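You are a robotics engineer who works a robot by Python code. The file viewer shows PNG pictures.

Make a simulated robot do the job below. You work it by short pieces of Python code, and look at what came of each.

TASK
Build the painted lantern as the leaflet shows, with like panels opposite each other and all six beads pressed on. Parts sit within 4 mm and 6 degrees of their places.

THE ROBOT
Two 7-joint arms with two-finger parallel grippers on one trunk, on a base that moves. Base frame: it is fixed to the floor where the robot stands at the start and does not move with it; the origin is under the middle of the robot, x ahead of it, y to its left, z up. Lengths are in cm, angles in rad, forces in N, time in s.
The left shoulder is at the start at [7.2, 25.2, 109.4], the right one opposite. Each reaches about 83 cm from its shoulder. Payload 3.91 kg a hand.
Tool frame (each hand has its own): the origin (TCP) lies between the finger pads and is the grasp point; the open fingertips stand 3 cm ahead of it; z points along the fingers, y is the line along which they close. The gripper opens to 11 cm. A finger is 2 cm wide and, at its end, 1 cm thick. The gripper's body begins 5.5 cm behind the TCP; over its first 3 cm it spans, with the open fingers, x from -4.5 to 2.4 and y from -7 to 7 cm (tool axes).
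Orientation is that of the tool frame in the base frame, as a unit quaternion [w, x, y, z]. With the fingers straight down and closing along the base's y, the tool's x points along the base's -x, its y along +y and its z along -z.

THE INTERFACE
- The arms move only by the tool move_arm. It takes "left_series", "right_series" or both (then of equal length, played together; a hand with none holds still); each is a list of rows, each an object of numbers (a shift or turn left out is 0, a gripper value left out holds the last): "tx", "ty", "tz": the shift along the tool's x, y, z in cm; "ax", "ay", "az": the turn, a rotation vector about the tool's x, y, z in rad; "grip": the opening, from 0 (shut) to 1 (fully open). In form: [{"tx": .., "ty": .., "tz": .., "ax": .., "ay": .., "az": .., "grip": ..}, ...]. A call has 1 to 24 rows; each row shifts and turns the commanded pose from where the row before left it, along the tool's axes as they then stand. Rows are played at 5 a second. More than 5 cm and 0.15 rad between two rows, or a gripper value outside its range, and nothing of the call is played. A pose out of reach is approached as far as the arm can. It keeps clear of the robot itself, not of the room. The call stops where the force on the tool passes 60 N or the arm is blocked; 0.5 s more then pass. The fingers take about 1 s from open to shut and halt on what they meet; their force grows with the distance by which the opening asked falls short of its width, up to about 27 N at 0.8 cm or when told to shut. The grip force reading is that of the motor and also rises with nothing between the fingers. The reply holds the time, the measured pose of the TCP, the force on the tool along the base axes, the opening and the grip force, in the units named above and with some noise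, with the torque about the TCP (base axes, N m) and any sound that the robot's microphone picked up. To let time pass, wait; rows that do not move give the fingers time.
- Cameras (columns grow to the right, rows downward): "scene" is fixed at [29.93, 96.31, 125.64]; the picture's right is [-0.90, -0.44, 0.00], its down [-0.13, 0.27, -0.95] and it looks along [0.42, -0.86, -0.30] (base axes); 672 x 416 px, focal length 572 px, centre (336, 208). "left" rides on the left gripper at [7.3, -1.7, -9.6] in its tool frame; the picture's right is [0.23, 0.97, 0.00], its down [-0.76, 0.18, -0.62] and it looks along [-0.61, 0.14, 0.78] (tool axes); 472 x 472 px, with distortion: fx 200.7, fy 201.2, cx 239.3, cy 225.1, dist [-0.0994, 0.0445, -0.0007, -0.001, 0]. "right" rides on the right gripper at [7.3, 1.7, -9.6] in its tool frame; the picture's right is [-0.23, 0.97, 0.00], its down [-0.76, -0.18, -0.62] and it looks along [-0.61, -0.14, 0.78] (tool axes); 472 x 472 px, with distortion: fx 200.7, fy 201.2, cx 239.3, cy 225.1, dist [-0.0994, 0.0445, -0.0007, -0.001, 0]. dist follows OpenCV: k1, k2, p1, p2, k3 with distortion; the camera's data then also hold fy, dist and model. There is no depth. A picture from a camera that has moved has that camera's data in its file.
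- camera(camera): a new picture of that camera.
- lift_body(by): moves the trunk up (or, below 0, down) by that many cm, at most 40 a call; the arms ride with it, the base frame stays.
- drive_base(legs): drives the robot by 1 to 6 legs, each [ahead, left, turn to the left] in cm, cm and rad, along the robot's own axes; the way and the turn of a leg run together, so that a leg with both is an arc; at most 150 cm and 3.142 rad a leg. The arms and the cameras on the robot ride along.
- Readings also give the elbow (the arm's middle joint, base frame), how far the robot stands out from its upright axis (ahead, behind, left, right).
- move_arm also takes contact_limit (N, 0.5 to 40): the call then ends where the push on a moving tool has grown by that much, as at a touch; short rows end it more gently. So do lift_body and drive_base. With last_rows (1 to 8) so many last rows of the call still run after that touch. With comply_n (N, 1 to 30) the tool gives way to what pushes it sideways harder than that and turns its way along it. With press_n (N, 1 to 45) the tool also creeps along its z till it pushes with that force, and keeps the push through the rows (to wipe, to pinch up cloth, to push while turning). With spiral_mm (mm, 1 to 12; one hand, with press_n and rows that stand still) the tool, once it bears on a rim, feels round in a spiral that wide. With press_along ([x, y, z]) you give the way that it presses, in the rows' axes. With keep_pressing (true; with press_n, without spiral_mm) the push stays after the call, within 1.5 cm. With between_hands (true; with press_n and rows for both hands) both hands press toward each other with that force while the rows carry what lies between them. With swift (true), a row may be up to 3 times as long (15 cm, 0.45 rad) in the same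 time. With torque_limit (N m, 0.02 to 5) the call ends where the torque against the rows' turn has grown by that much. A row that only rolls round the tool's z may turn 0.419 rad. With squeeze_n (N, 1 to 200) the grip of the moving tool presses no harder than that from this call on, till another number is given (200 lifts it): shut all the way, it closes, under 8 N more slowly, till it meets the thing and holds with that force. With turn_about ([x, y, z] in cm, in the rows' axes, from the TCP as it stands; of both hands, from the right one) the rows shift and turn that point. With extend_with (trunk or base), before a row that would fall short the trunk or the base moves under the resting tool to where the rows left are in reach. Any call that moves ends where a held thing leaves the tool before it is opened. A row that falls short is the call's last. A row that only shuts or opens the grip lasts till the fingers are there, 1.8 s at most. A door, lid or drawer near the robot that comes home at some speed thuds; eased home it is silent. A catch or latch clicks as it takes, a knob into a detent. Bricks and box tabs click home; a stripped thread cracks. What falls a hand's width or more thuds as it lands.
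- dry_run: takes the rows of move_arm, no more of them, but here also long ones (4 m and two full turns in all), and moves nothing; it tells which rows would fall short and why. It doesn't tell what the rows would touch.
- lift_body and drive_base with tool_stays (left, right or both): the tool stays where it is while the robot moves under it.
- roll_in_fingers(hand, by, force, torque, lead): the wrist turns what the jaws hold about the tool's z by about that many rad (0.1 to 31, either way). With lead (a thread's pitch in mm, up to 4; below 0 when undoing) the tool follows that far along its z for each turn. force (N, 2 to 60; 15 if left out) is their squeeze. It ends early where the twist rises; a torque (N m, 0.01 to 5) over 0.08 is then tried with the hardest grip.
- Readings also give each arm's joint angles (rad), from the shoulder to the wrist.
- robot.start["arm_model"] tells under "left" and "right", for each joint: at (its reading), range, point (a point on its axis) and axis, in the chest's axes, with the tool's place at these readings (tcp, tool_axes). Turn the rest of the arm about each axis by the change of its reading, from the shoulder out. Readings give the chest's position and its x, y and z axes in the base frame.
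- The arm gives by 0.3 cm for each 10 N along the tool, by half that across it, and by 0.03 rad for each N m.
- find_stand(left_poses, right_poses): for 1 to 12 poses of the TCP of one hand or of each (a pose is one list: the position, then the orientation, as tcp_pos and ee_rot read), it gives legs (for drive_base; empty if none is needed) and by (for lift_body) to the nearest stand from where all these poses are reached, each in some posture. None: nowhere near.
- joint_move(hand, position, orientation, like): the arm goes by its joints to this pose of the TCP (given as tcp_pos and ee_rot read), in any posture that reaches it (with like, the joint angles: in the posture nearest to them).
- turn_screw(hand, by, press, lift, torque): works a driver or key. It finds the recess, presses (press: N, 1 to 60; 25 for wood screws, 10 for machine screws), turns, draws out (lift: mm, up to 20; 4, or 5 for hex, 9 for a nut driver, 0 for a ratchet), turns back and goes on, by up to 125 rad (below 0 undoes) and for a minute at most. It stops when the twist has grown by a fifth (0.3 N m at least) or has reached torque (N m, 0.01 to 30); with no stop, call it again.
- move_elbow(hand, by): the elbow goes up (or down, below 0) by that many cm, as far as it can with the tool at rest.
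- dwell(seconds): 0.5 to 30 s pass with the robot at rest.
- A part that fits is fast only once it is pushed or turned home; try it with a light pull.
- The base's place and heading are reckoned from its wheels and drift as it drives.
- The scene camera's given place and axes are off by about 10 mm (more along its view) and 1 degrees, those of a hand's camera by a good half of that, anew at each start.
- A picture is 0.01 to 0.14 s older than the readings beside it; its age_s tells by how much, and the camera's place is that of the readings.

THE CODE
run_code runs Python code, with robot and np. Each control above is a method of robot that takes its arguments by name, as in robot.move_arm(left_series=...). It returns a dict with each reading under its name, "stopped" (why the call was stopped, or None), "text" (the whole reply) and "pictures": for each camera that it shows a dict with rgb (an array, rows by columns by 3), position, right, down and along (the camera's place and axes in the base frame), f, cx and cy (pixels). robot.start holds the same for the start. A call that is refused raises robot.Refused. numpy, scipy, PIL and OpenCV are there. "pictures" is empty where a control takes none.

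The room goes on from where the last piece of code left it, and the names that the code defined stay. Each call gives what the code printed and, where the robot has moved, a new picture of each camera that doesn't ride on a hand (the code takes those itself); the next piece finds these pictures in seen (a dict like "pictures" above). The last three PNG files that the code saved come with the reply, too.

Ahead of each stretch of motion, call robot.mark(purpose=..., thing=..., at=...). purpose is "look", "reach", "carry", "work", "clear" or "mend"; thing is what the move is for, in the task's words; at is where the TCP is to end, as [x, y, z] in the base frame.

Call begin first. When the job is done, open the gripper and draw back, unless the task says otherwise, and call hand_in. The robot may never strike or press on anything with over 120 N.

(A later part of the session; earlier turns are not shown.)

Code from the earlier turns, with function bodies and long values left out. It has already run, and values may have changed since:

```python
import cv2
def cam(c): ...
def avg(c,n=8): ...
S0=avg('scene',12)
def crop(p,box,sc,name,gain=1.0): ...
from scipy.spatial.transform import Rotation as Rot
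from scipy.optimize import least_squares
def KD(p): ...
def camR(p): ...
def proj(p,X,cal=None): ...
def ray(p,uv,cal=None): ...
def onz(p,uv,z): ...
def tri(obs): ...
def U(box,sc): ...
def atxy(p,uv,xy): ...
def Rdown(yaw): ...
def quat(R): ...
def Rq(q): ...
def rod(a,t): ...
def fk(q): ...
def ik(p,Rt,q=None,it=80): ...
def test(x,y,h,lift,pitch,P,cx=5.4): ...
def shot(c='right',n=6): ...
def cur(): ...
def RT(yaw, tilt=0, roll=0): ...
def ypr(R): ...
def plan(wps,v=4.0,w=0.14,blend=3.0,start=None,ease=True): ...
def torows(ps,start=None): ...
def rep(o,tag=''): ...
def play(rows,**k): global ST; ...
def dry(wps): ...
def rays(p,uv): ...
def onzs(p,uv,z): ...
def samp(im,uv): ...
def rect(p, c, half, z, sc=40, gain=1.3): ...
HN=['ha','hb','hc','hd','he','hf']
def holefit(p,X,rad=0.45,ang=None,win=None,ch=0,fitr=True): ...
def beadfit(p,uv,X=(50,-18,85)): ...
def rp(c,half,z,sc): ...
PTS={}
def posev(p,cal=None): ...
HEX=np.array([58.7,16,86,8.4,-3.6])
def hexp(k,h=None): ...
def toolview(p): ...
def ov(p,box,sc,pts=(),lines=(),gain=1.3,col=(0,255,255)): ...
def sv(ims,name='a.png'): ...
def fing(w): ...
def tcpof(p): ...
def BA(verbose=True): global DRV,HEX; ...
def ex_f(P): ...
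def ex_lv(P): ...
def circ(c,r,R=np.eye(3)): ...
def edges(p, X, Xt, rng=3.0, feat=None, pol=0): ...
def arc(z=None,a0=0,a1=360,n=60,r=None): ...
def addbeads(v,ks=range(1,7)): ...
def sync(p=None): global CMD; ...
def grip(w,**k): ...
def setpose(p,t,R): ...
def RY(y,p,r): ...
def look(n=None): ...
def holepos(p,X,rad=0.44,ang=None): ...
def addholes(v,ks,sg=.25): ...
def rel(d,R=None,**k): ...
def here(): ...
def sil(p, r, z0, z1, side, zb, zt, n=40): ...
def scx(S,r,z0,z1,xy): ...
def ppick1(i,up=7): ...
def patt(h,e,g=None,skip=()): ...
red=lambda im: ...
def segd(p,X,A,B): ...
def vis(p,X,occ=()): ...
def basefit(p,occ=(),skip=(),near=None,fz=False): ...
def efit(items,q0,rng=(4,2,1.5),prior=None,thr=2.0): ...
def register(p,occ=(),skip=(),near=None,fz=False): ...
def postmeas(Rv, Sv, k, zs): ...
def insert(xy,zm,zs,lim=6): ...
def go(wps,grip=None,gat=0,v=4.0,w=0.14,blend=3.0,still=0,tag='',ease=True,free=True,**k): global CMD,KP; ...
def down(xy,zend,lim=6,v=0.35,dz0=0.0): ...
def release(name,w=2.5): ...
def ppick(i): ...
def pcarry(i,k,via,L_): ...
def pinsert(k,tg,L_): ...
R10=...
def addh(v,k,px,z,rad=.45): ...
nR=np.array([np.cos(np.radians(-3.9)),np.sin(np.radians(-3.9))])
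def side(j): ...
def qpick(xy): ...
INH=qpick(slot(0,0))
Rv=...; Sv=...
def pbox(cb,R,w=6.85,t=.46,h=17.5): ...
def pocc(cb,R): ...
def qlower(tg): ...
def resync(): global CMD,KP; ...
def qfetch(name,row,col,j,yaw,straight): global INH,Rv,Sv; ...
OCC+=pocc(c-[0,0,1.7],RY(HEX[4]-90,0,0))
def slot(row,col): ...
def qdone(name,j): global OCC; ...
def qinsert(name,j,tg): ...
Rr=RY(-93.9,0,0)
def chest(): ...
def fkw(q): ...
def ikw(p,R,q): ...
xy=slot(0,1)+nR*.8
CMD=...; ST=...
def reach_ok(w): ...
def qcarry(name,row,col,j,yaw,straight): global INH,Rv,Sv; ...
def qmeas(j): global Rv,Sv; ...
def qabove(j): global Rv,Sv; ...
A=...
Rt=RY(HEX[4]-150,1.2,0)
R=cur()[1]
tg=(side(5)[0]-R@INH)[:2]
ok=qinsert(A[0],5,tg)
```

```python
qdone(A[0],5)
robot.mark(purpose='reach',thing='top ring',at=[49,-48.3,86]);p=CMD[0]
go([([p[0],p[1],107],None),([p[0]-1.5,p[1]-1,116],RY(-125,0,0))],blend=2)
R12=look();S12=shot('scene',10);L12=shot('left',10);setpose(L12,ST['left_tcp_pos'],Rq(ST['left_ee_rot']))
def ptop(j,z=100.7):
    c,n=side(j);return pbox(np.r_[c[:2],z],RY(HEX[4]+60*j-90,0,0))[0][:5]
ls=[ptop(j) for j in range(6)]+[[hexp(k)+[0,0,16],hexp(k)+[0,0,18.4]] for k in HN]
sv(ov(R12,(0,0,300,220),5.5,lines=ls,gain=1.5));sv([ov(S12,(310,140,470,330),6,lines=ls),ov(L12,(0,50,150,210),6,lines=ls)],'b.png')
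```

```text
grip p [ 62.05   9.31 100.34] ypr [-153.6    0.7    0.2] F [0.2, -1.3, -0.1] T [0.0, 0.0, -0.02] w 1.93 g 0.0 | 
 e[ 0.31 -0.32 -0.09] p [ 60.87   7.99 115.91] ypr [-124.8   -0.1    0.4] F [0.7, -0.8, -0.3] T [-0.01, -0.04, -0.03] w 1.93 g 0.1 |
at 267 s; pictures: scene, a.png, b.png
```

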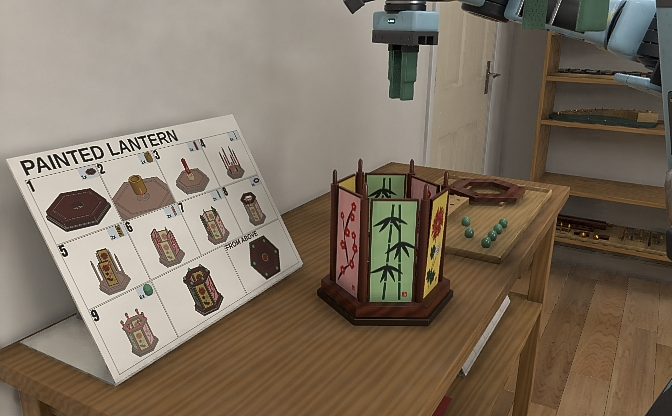

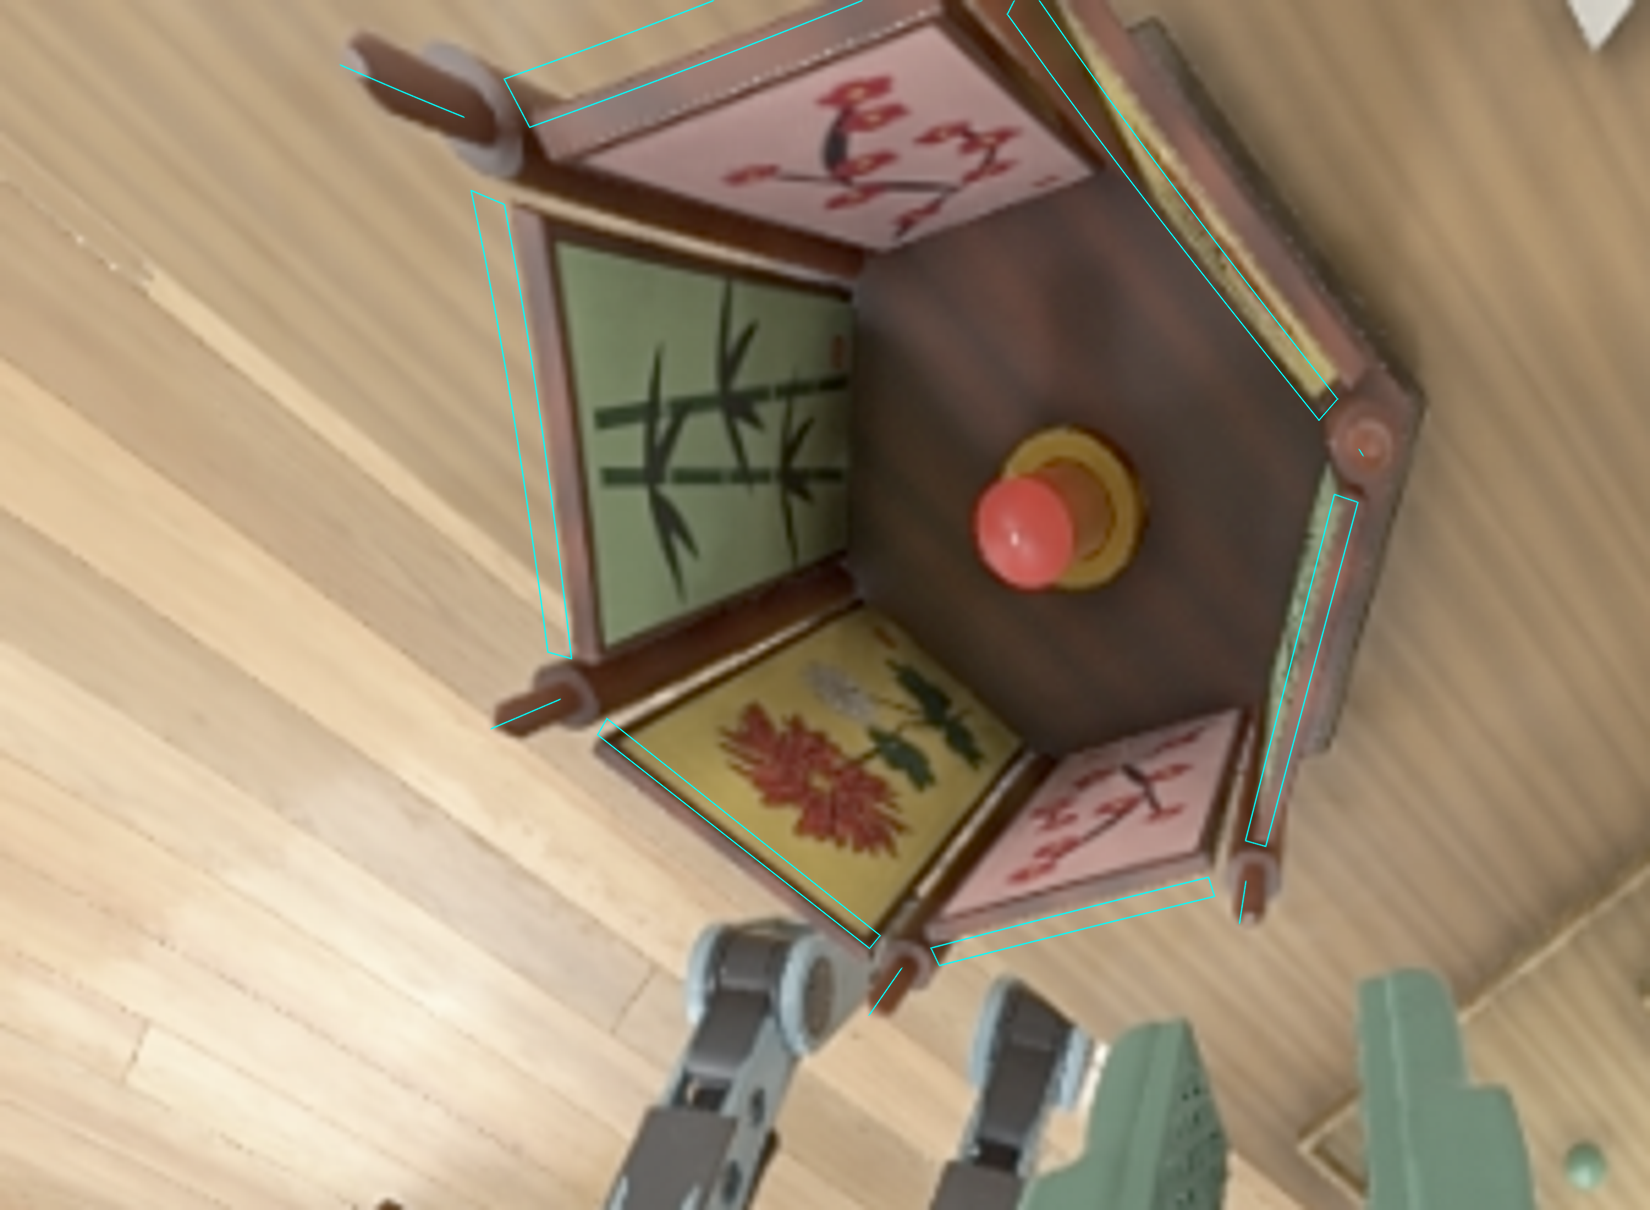

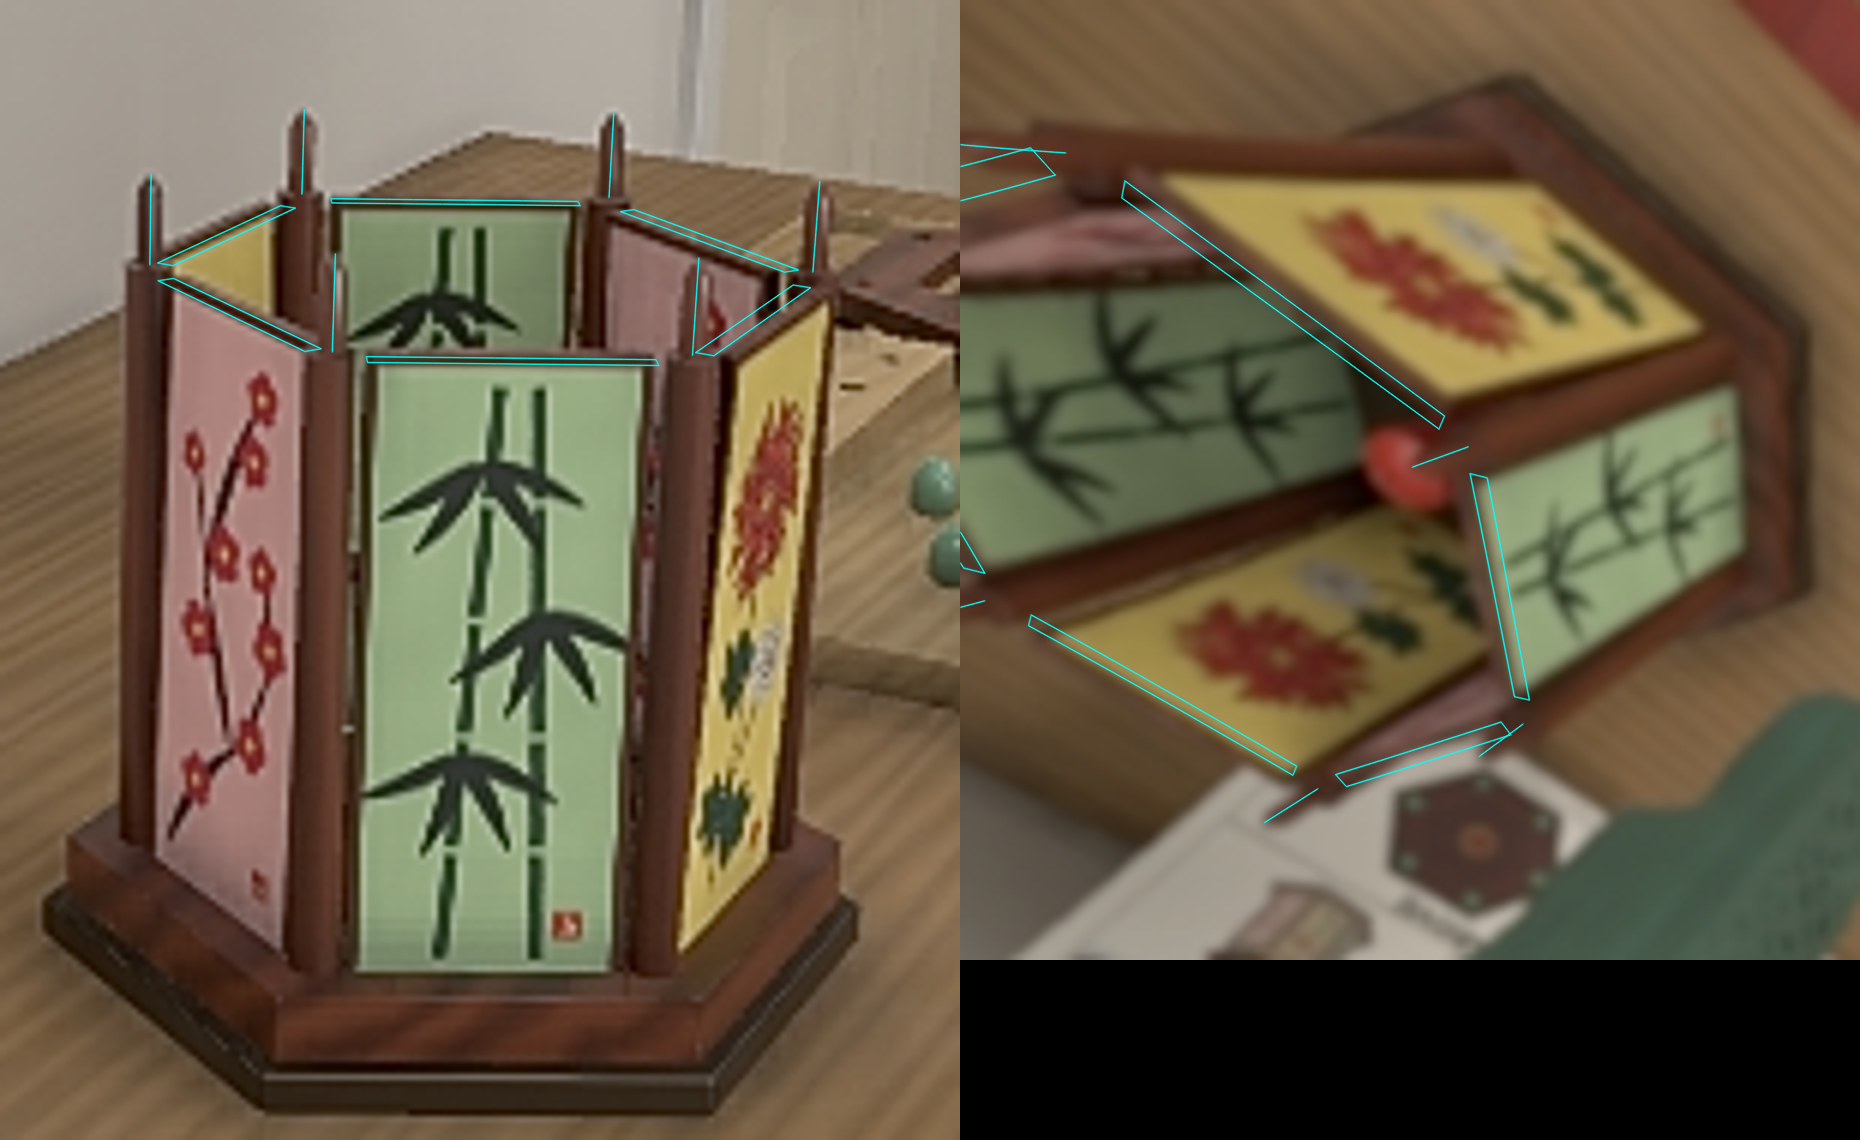

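```python
u=U((0,0),5.5)
for k,px in dict(he=(470,108),hd=(565,696),hc=(905,966),hb=(1254,878),ha=(1364,440)).items():
    X=onz(R12,u(*px),100.88);print(k,(X-hexp(k))[:2])
for j,pp in {0:[(1352,375),(1085,10)],1:[(545,140),(900,3)],2:[(528,212),(585,660)],3:[(602,747),(868,956)],4:[(930,932),(1206,861)],5:[(1350,490),(1262,842)]}.items():
    c,n=side(j);print(j,[round(float((onz(R12,u(*q),100.65)-c)@n),2) for q in pp])
def shift(A_,B_,box):
    a=A_['rgb'][box[1]:box[3],box[0]:box[2]].mean(2).astype(np.float32);b=B_['rgb'][box[1]:box[3],box[0]:box[2]].mean(2).astype(np.float32)
    return cv2.findTransformECC(a,b,np.eye(2,3,dtype=np.float32),cv2.MOTION_TRANSLATION,(3,100,1e-6),None,1)[1][:,2]
def baseshift(S): return [shift(S0,S,b) for b in((313,280,329,302),(345,308,368,330),(420,308,440,330),(444,278,458,302))]
print(baseshift(S12))
RH=[PTS[k] for k in('g1','g2','g3','g4','g6')];an=np.radians([150,90,30,-30,-150])
o=least_squares(lambda q:(np.array(RH)[:,:2]-q[:2]-q[3]*np.c_[np.cos(an+q[2]),np.sin(an+q[2])]).ravel(),[56,-48,0,8.5]);RING=o.x;print(RING,np.degrees(RING[2]),o.fun)
u=U((0,0),3.6)
for px in[(412,122),(721,440),(672,710),(447,763),(428,314),(603,482),(585,645),(444,680)]: print(np.linalg.norm(onz(R10,u(*px),84.39)[:2]-RING[:2]).round(2),end=' ')
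print('sticks',[onz(R10,u(*px),83.4) for px in[(590,225),(602,256),(57,380),(725,603),(725,615),(322,703)]])
def hexl(c,r,a,z): return [[c[0]+r*np.cos(t+a),c[1]+r*np.sin(t+a),z] for t in np.radians(np.arange(30,391,60))]
sv(ov(S12,(440,165,540,215),16,lines=[hexl(RING,10.5,RING[2],z) for z in(84.39,83.39)],gain=1.5))
```

```text
he [ 0.168 -0.045]
hd [ 0.127 -0.05 ]
hc [ 0.098 -0.031]
hb [ 0.174 -0.086]
ha [0.163 0.033]
0 [0.66, 0.67]
1 [-0.37, -0.36]
2 [-0.54, -0.47]
3 [0.44, 0.46]
4 [-0.59, -0.59]
5 [0.03, 0.13]
[array([ 0.022, -0.037], dtype=float32), array([0.005, 0.016], dtype=float32), array([-0.103, -0.009], dtype=float32), array([-0.057, -0.079], dtype=float32)]
[ 56.221 -48.723  -0.068   8.481] -3.8855154910670318 [-0.008 -0.024 -0.018  0.023 -0.001 -0.012  0.011 -0.021  0.017  0.034]
10.15 10.24 10.06 10.13 6.15 6.15 6.12 6.07 sticks [array([ 50.692, -40.028,  83.4  ]), array([ 51.412, -40.051,  83.4  ]), array([ 49.484, -57.606,  83.4  ]), array([ 62.104, -40.759,  83.4  ]), array([ 62.534, -40.941,  83.4  ]), array([ 60.981, -58.425,  83.4  ])]
at 267 s; pictures: a.png
```

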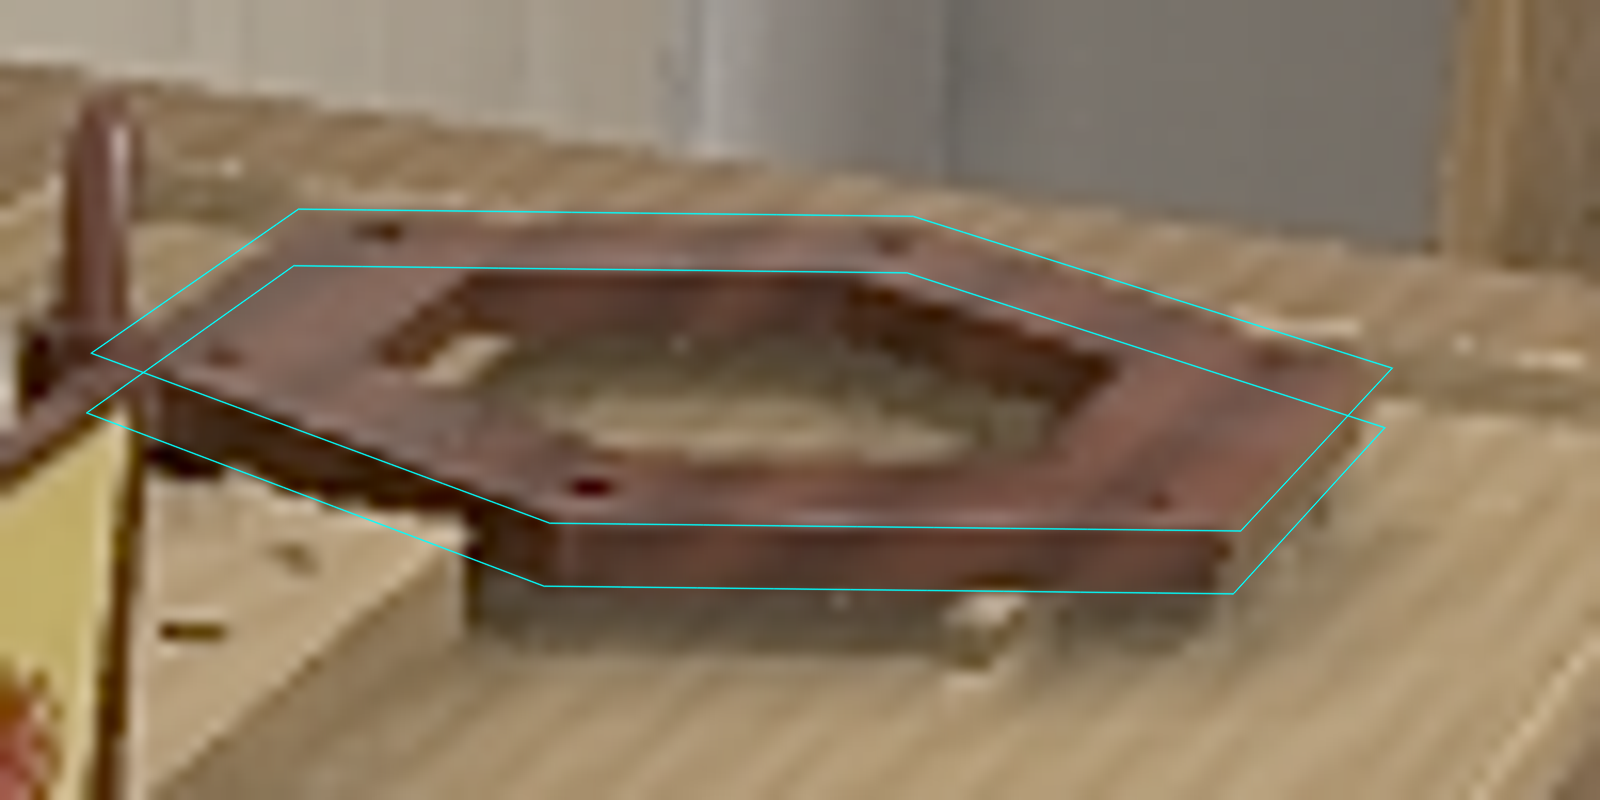

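```python
print(ST['right_joint angles'])
for sg in(-1,1):
    g=RING[:2]+sg*7.05*nR;c=HEX[:2]+sg*7.05*nR
    dry([([*g,100],Rr),([*g,86],Rr),([*g,92],Rr),([c[0],-12,107],Rr),([*c,107],Rr),([*c,103],Rr)])
```

```text
[2.147, 0.799, -1.621, 1.733, -1.326, 1.702, 0.473]
every row is in reach
every row is in reach
at 267 s; pictures: scene
```

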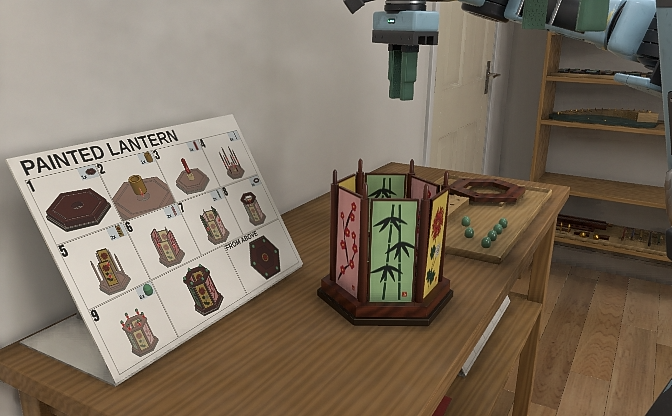

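```python
g=RING[:2]-7.0*nR;CMD[1]=Rot.from_matrix([CMD[1],cur()[1]]).mean().as_matrix()
robot.mark(purpose='reach',thing='top ring',at=[*map(float,g),85.95])
go([([g[0]+1,g[1]+4,100],Rr),([*g,90],None)],grip=5.2,blend=5)
R13=look();print(ST['right_joint angles'])
def ringl(q,z): return [hexl(q,10.15,q[2],z),hexl(q,6.13,q[2],z)]+[circ(x,.42) for x in hexl(q,8.486,q[2],z)[:6]]
sv(ov(R13,(100,0,472,300),4,lines=ringl(RING,84.39)))
```

```text
e[-0.04  0.07  0.24] p [ 49.2  -48.18  90.24] ypr [-94.  -0.  -0.] F [-0.5, 0.2, 1.2] T [0.01, 0.03, -0.02] w 5.18 g 0.0 | 
[2.1, 2.26, -2.028, 1.749, -1.784, 1.353, -1.461]
at 271 s; pictures: scene, a.png
```

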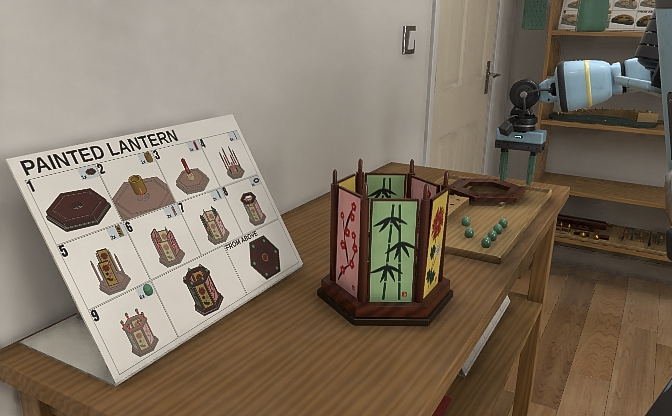

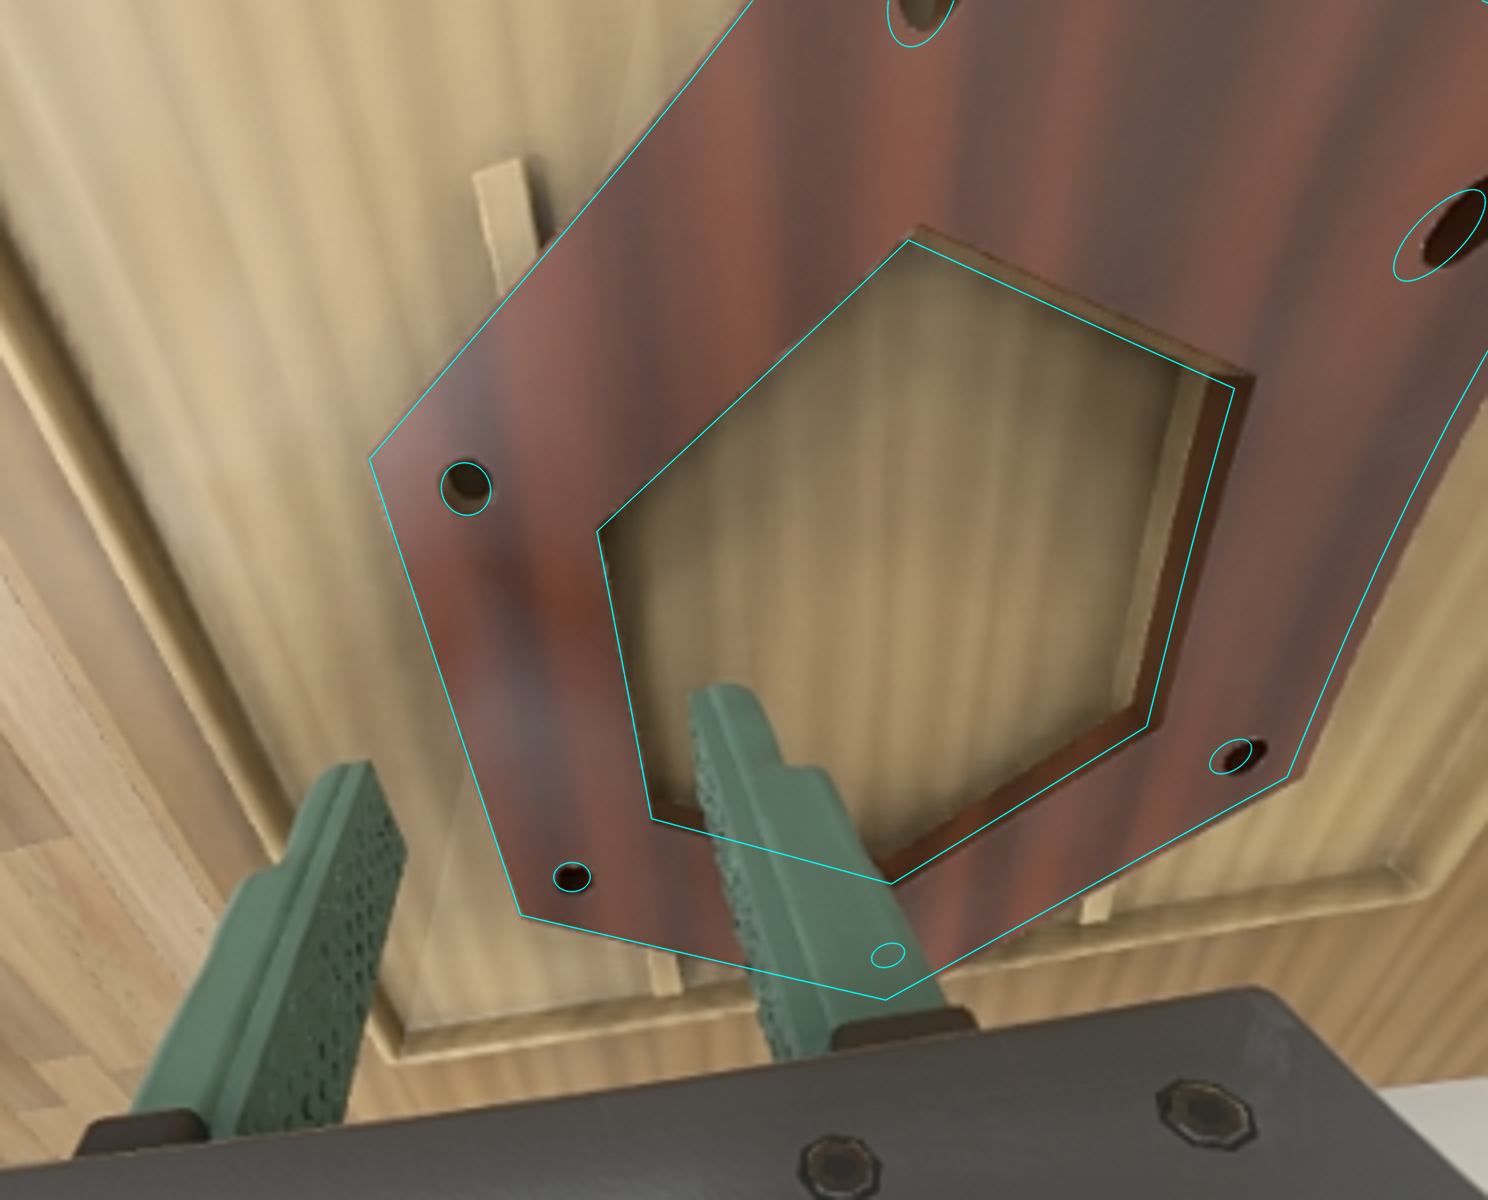

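```python
def ringpts(q,e,dims=(8.8,5.3,.42)):
    out=[]
    for j in range(6):
        a=np.radians(60*j);n=np.array([np.cos(a),np.sin(a),0]);t=np.array([-n[1],n[0],0])
        out.append(n*dims[0]+(np.linspace(-4.6,4.6,24)+e)[:,None]*t)
    for j in range(6):
        a=np.radians(60*j+30);t=np.linspace(0,6.283,24,endpoint=False)+e
        out.append(8.486*np.array([np.cos(a),np.sin(a),0])+dims[2]*np.c_[np.cos(t),np.sin(t),0*t])
    return q[:3]+np.concatenate(out)@Rot.from_euler('xyz',q[3:6],degrees=True).as_matrix().T
def ringfit(p,q0,prior,rng=(6,3,1.5)):
    sv_=OCC[:];OCC[:]=[];m=vis(p,ringpts(np.array(q0,float),0));OCC[:]=sv_
    return efit([(p,lambda q,e:ringpts(q,e,(q[6],5.3,q[7]))[m],red,-1)],list(q0)+[8.8,.42],rng,prior=list(prior)+[.05,.05],thr=4)
def ringl2(q):
    P=ringpts(np.array(q,float),0);Rm=Rot.from_euler('xyz',q[3:6],degrees=True).as_matrix()
    return [q[:3]+np.array(hexl([0,0],r_,0,0))@Rm.T for r_ in(10.15,6.13)]+[np.r_[P[144+24*j:168+24*j],P[[144+24*j]]] for j in range(6)]
o=ringfit(R13,[56.22,-48.72,84.6,0,0,-3.9],[9,9,9,.01,.01,9]);print(o)
o=go([([*g,86.1],None)],v=1.2,contact_limit=6)
if not o['stopped']:
    o=grip(0);G4=look()
    q=ringfit(G4,[56.25,-48.72,84.45,0,0,-3.9],[9,9,9,.01,.01,9]);print(q)
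    sv(ov(G4,(100,0,472,300),4,lines=ringl2(q[0])))
```

```text
(array([ 56.299, -48.636,  84.658,   0.   ,  -0.   ,  -3.787,   8.796,   0.427]), 0.14, 182)
 e[-0.07  0.03 -0.18] p [ 49.17 -48.22  85.92] ypr [-94.1  -0.   -0. ] F [-0.5, 0.5, -0.8] T [-0.04, -0.01, 0.02] w 5.18 g 0.1 | 
grip p [ 49.15 -48.22  85.93] ypr [-94.1  -0.   -0. ] F [0.3, -0.5, 0.6] T [-0.03, 0.03, 0.0] w 3.42 g 26.8 | 
(array([ 56.217, -48.672,  84.406,   0.   ,  -0.   ,  -3.703,   8.797,   0.435]), 0.16, 118)
at 274 s; pictures: scene, a.png
```

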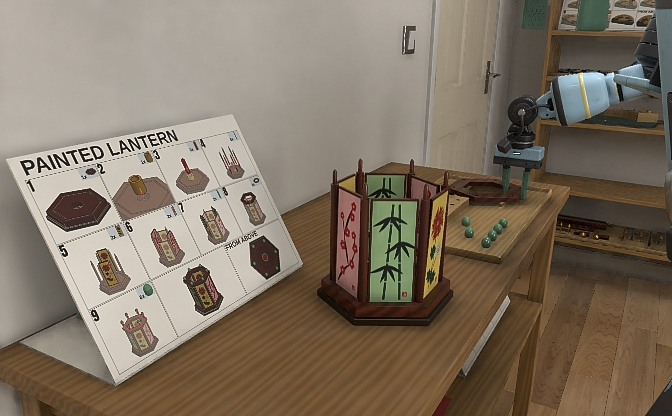

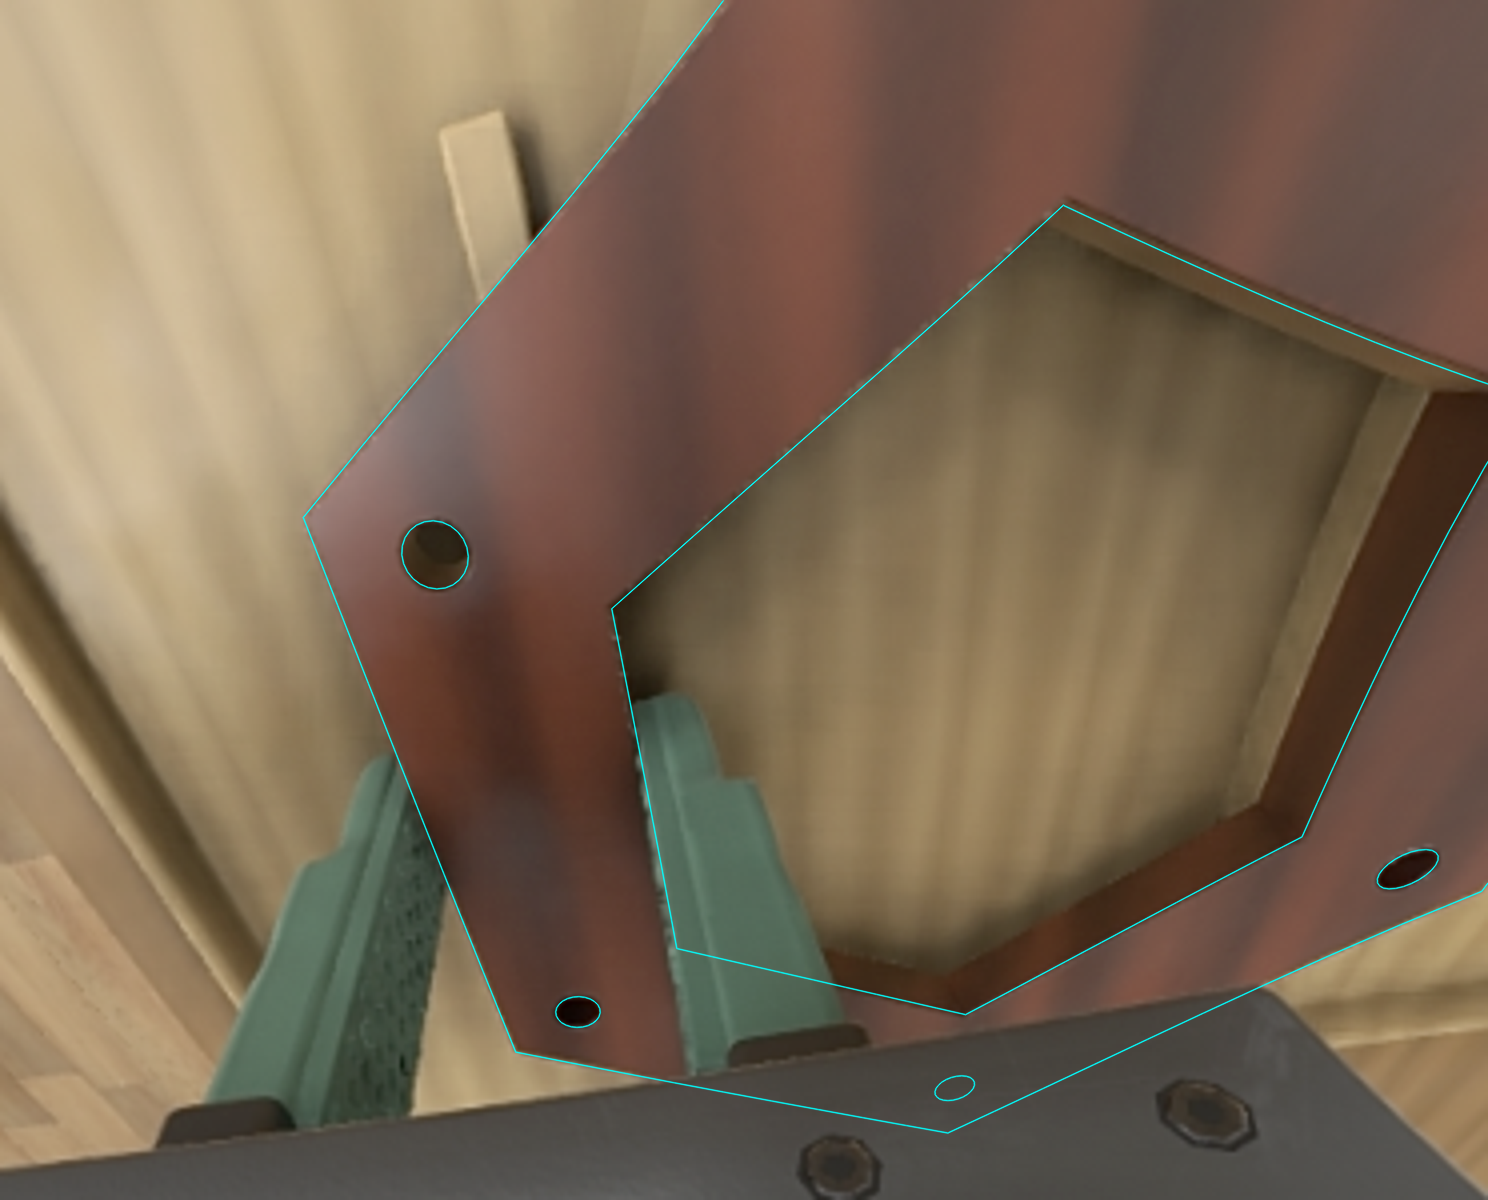

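```python
c=HEX[:2]-(q[0][:2]-cur()[0][:2]);QR=q[0].copy();T4=cur()[0]
robot.mark(purpose='carry',thing='top ring',at=[*map(float,c),103.4])
p=CMD[0];w=[([p[0],p[1],92],Rr),([c[0],-12,108.5],Rr),([*c,108.5],Rr)]
assert reach_ok(w+[([*c,103],Rr)])
o=go(w[:1]+[([50.6,-30,100.5],Rr)],v=3)
Rv=look();t=cur()[0];q=ringfit(Rv,[*(QR[:3]+t-T4),0,0,-3.7],[.3,.3,.3,3,3,3]);print(q)
if not o['stopped'] and abs(q[0][4])<4 and abs(q[0][3])<4 and q[1]<.4:
    go(w[1:]+[([*c,107.2],Rr)],v=3,blend=2)
    Rv=look();Sv=shot('scene',10);t=cur()[0];q=ringfit(Rv,[*(QR[:3]+t-T4),*q[0][3:6]],[.3,.3,.3,3,3,3]);print(q)
    pins=[[hexp(k)+[0,0,16],hexp(k)+[0,0,18.4]] for k in HN]
    sv(ov(Sv,(310,110,470,230),9,lines=ringl2(q[0])+pins),'b.png')
sv(ov(Rv,(100,0,472,300),4,lines=ringl2(q[0])+[circ(hexp('ctr')+[0,0,2.25],2)]))
```

```text
e[ 0.11 -0.06 -0.11] p [ 50.71 -30.06 100.39] ypr [-94.1   0.3   0.2] F [0.1, 0.7, -2.0] T [-0.03, 0.11, 0.0] w 3.42 g 27.2 | 
(array([ 57.764, -30.529,  98.895,   0.551,   0.162,  -3.788,   8.792,   0.431]), 0.11, 104)
 e[ 0.09  0.16 -0.09] p [ 51.97  16.6  107.11] ypr [-94.1  -0.   -0. ] F [0.2, 0.0, -1.3] T [0.02, 0.07, -0.01] w 3.42 g 27.1 | 
(array([ 59.046,  16.148, 105.622,   0.451,   0.042,  -3.81 ,   8.784,   0.431]), 0.12, 110)
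at 280 s; pictures: scene, b.png, a.png
```

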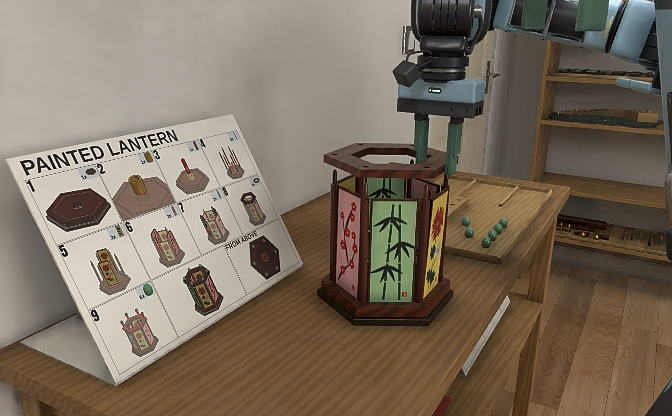

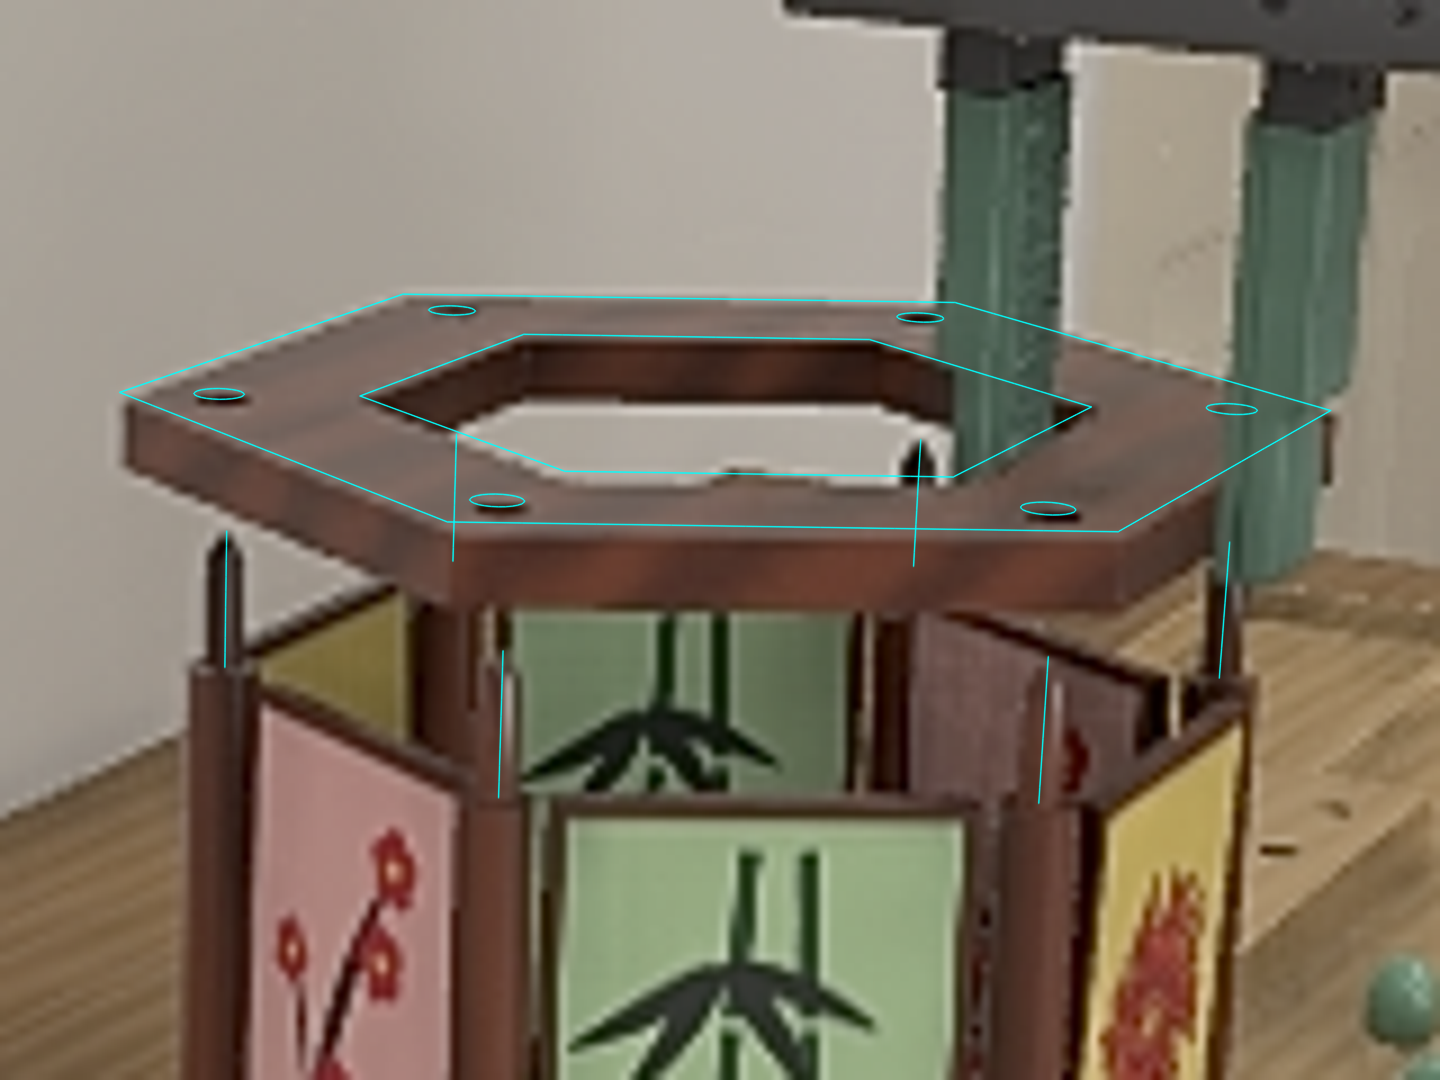

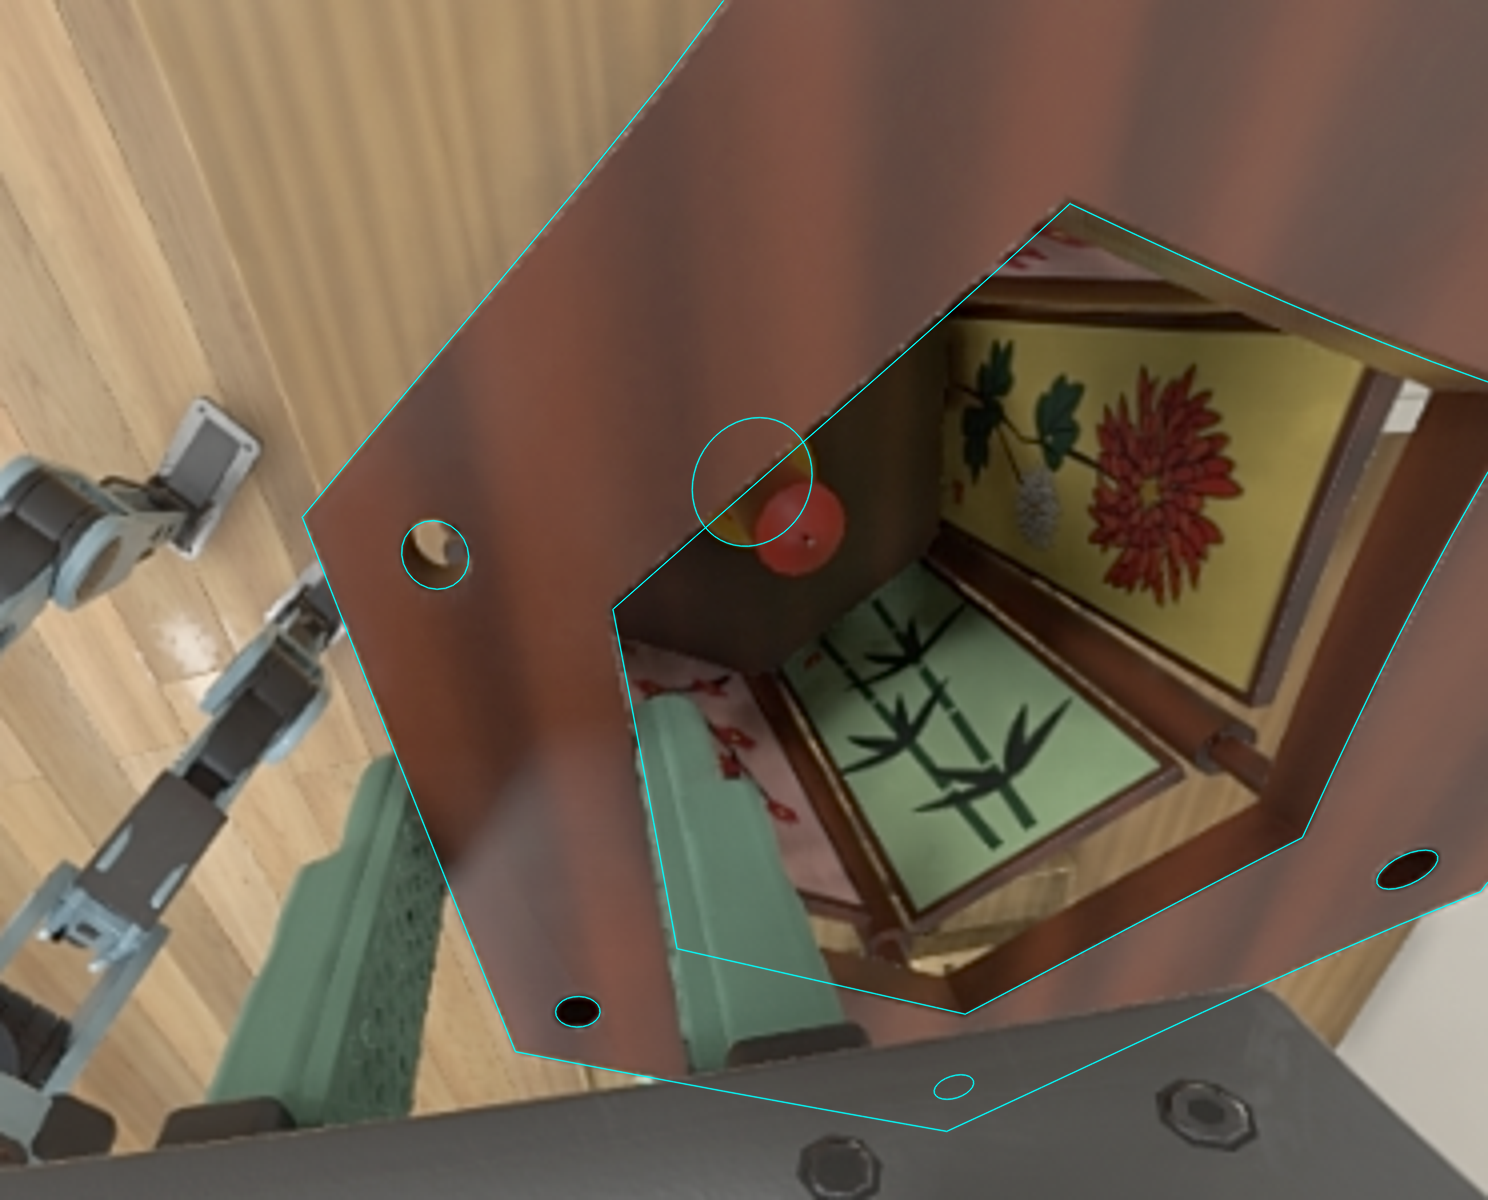

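```python
u=U((100,0),4)
D=[(onz(Rv,u(*px),z)-hexp(k))[:2] for k,px,z in(('hd',(456,550),103.3),('ha',(1222,749),100.9),('hb',(888,948),100.9))];print(D)
off=q[0][:2]-HEX[:2]-np.mean(D,0);print('ring-pins',off)
tg=cur()[0][:2]-0.5*(off+q[0][:2]-HEX[:2]);print(tg,CMD[0])
if np.abs(off).max()<0.35:
    z=down(tg,102.8,6,v=0.3)
    Rv=look();Sv=shot('scene',8)
    sv(ov(Sv,(310,120,470,240),9),'b.png');sv(ov(Rv,(100,0,472,300),4))
```

```text
[array([-0.072, -0.359]), array([0.073, 0.012]), array([ 0.114, -0.043])]
ring-pins [0.06  0.288]
[51.891 16.377] [ 51.931  16.531 107.15 ]
 p [ 51.91  16.37 103.66] ypr [-94.1   0.1   0.1] F [-0.7, 0.1, 0.2] T [0.03, 0.09, -0.02] w 3.42 g 27.5 | stopped in row 16 (right hand): the force on the tool changed by as much as was asked; the commanded pose now lies on the row's line, as far along as the tool got
at 284 s; pictures: scene, b.png, a.png
```

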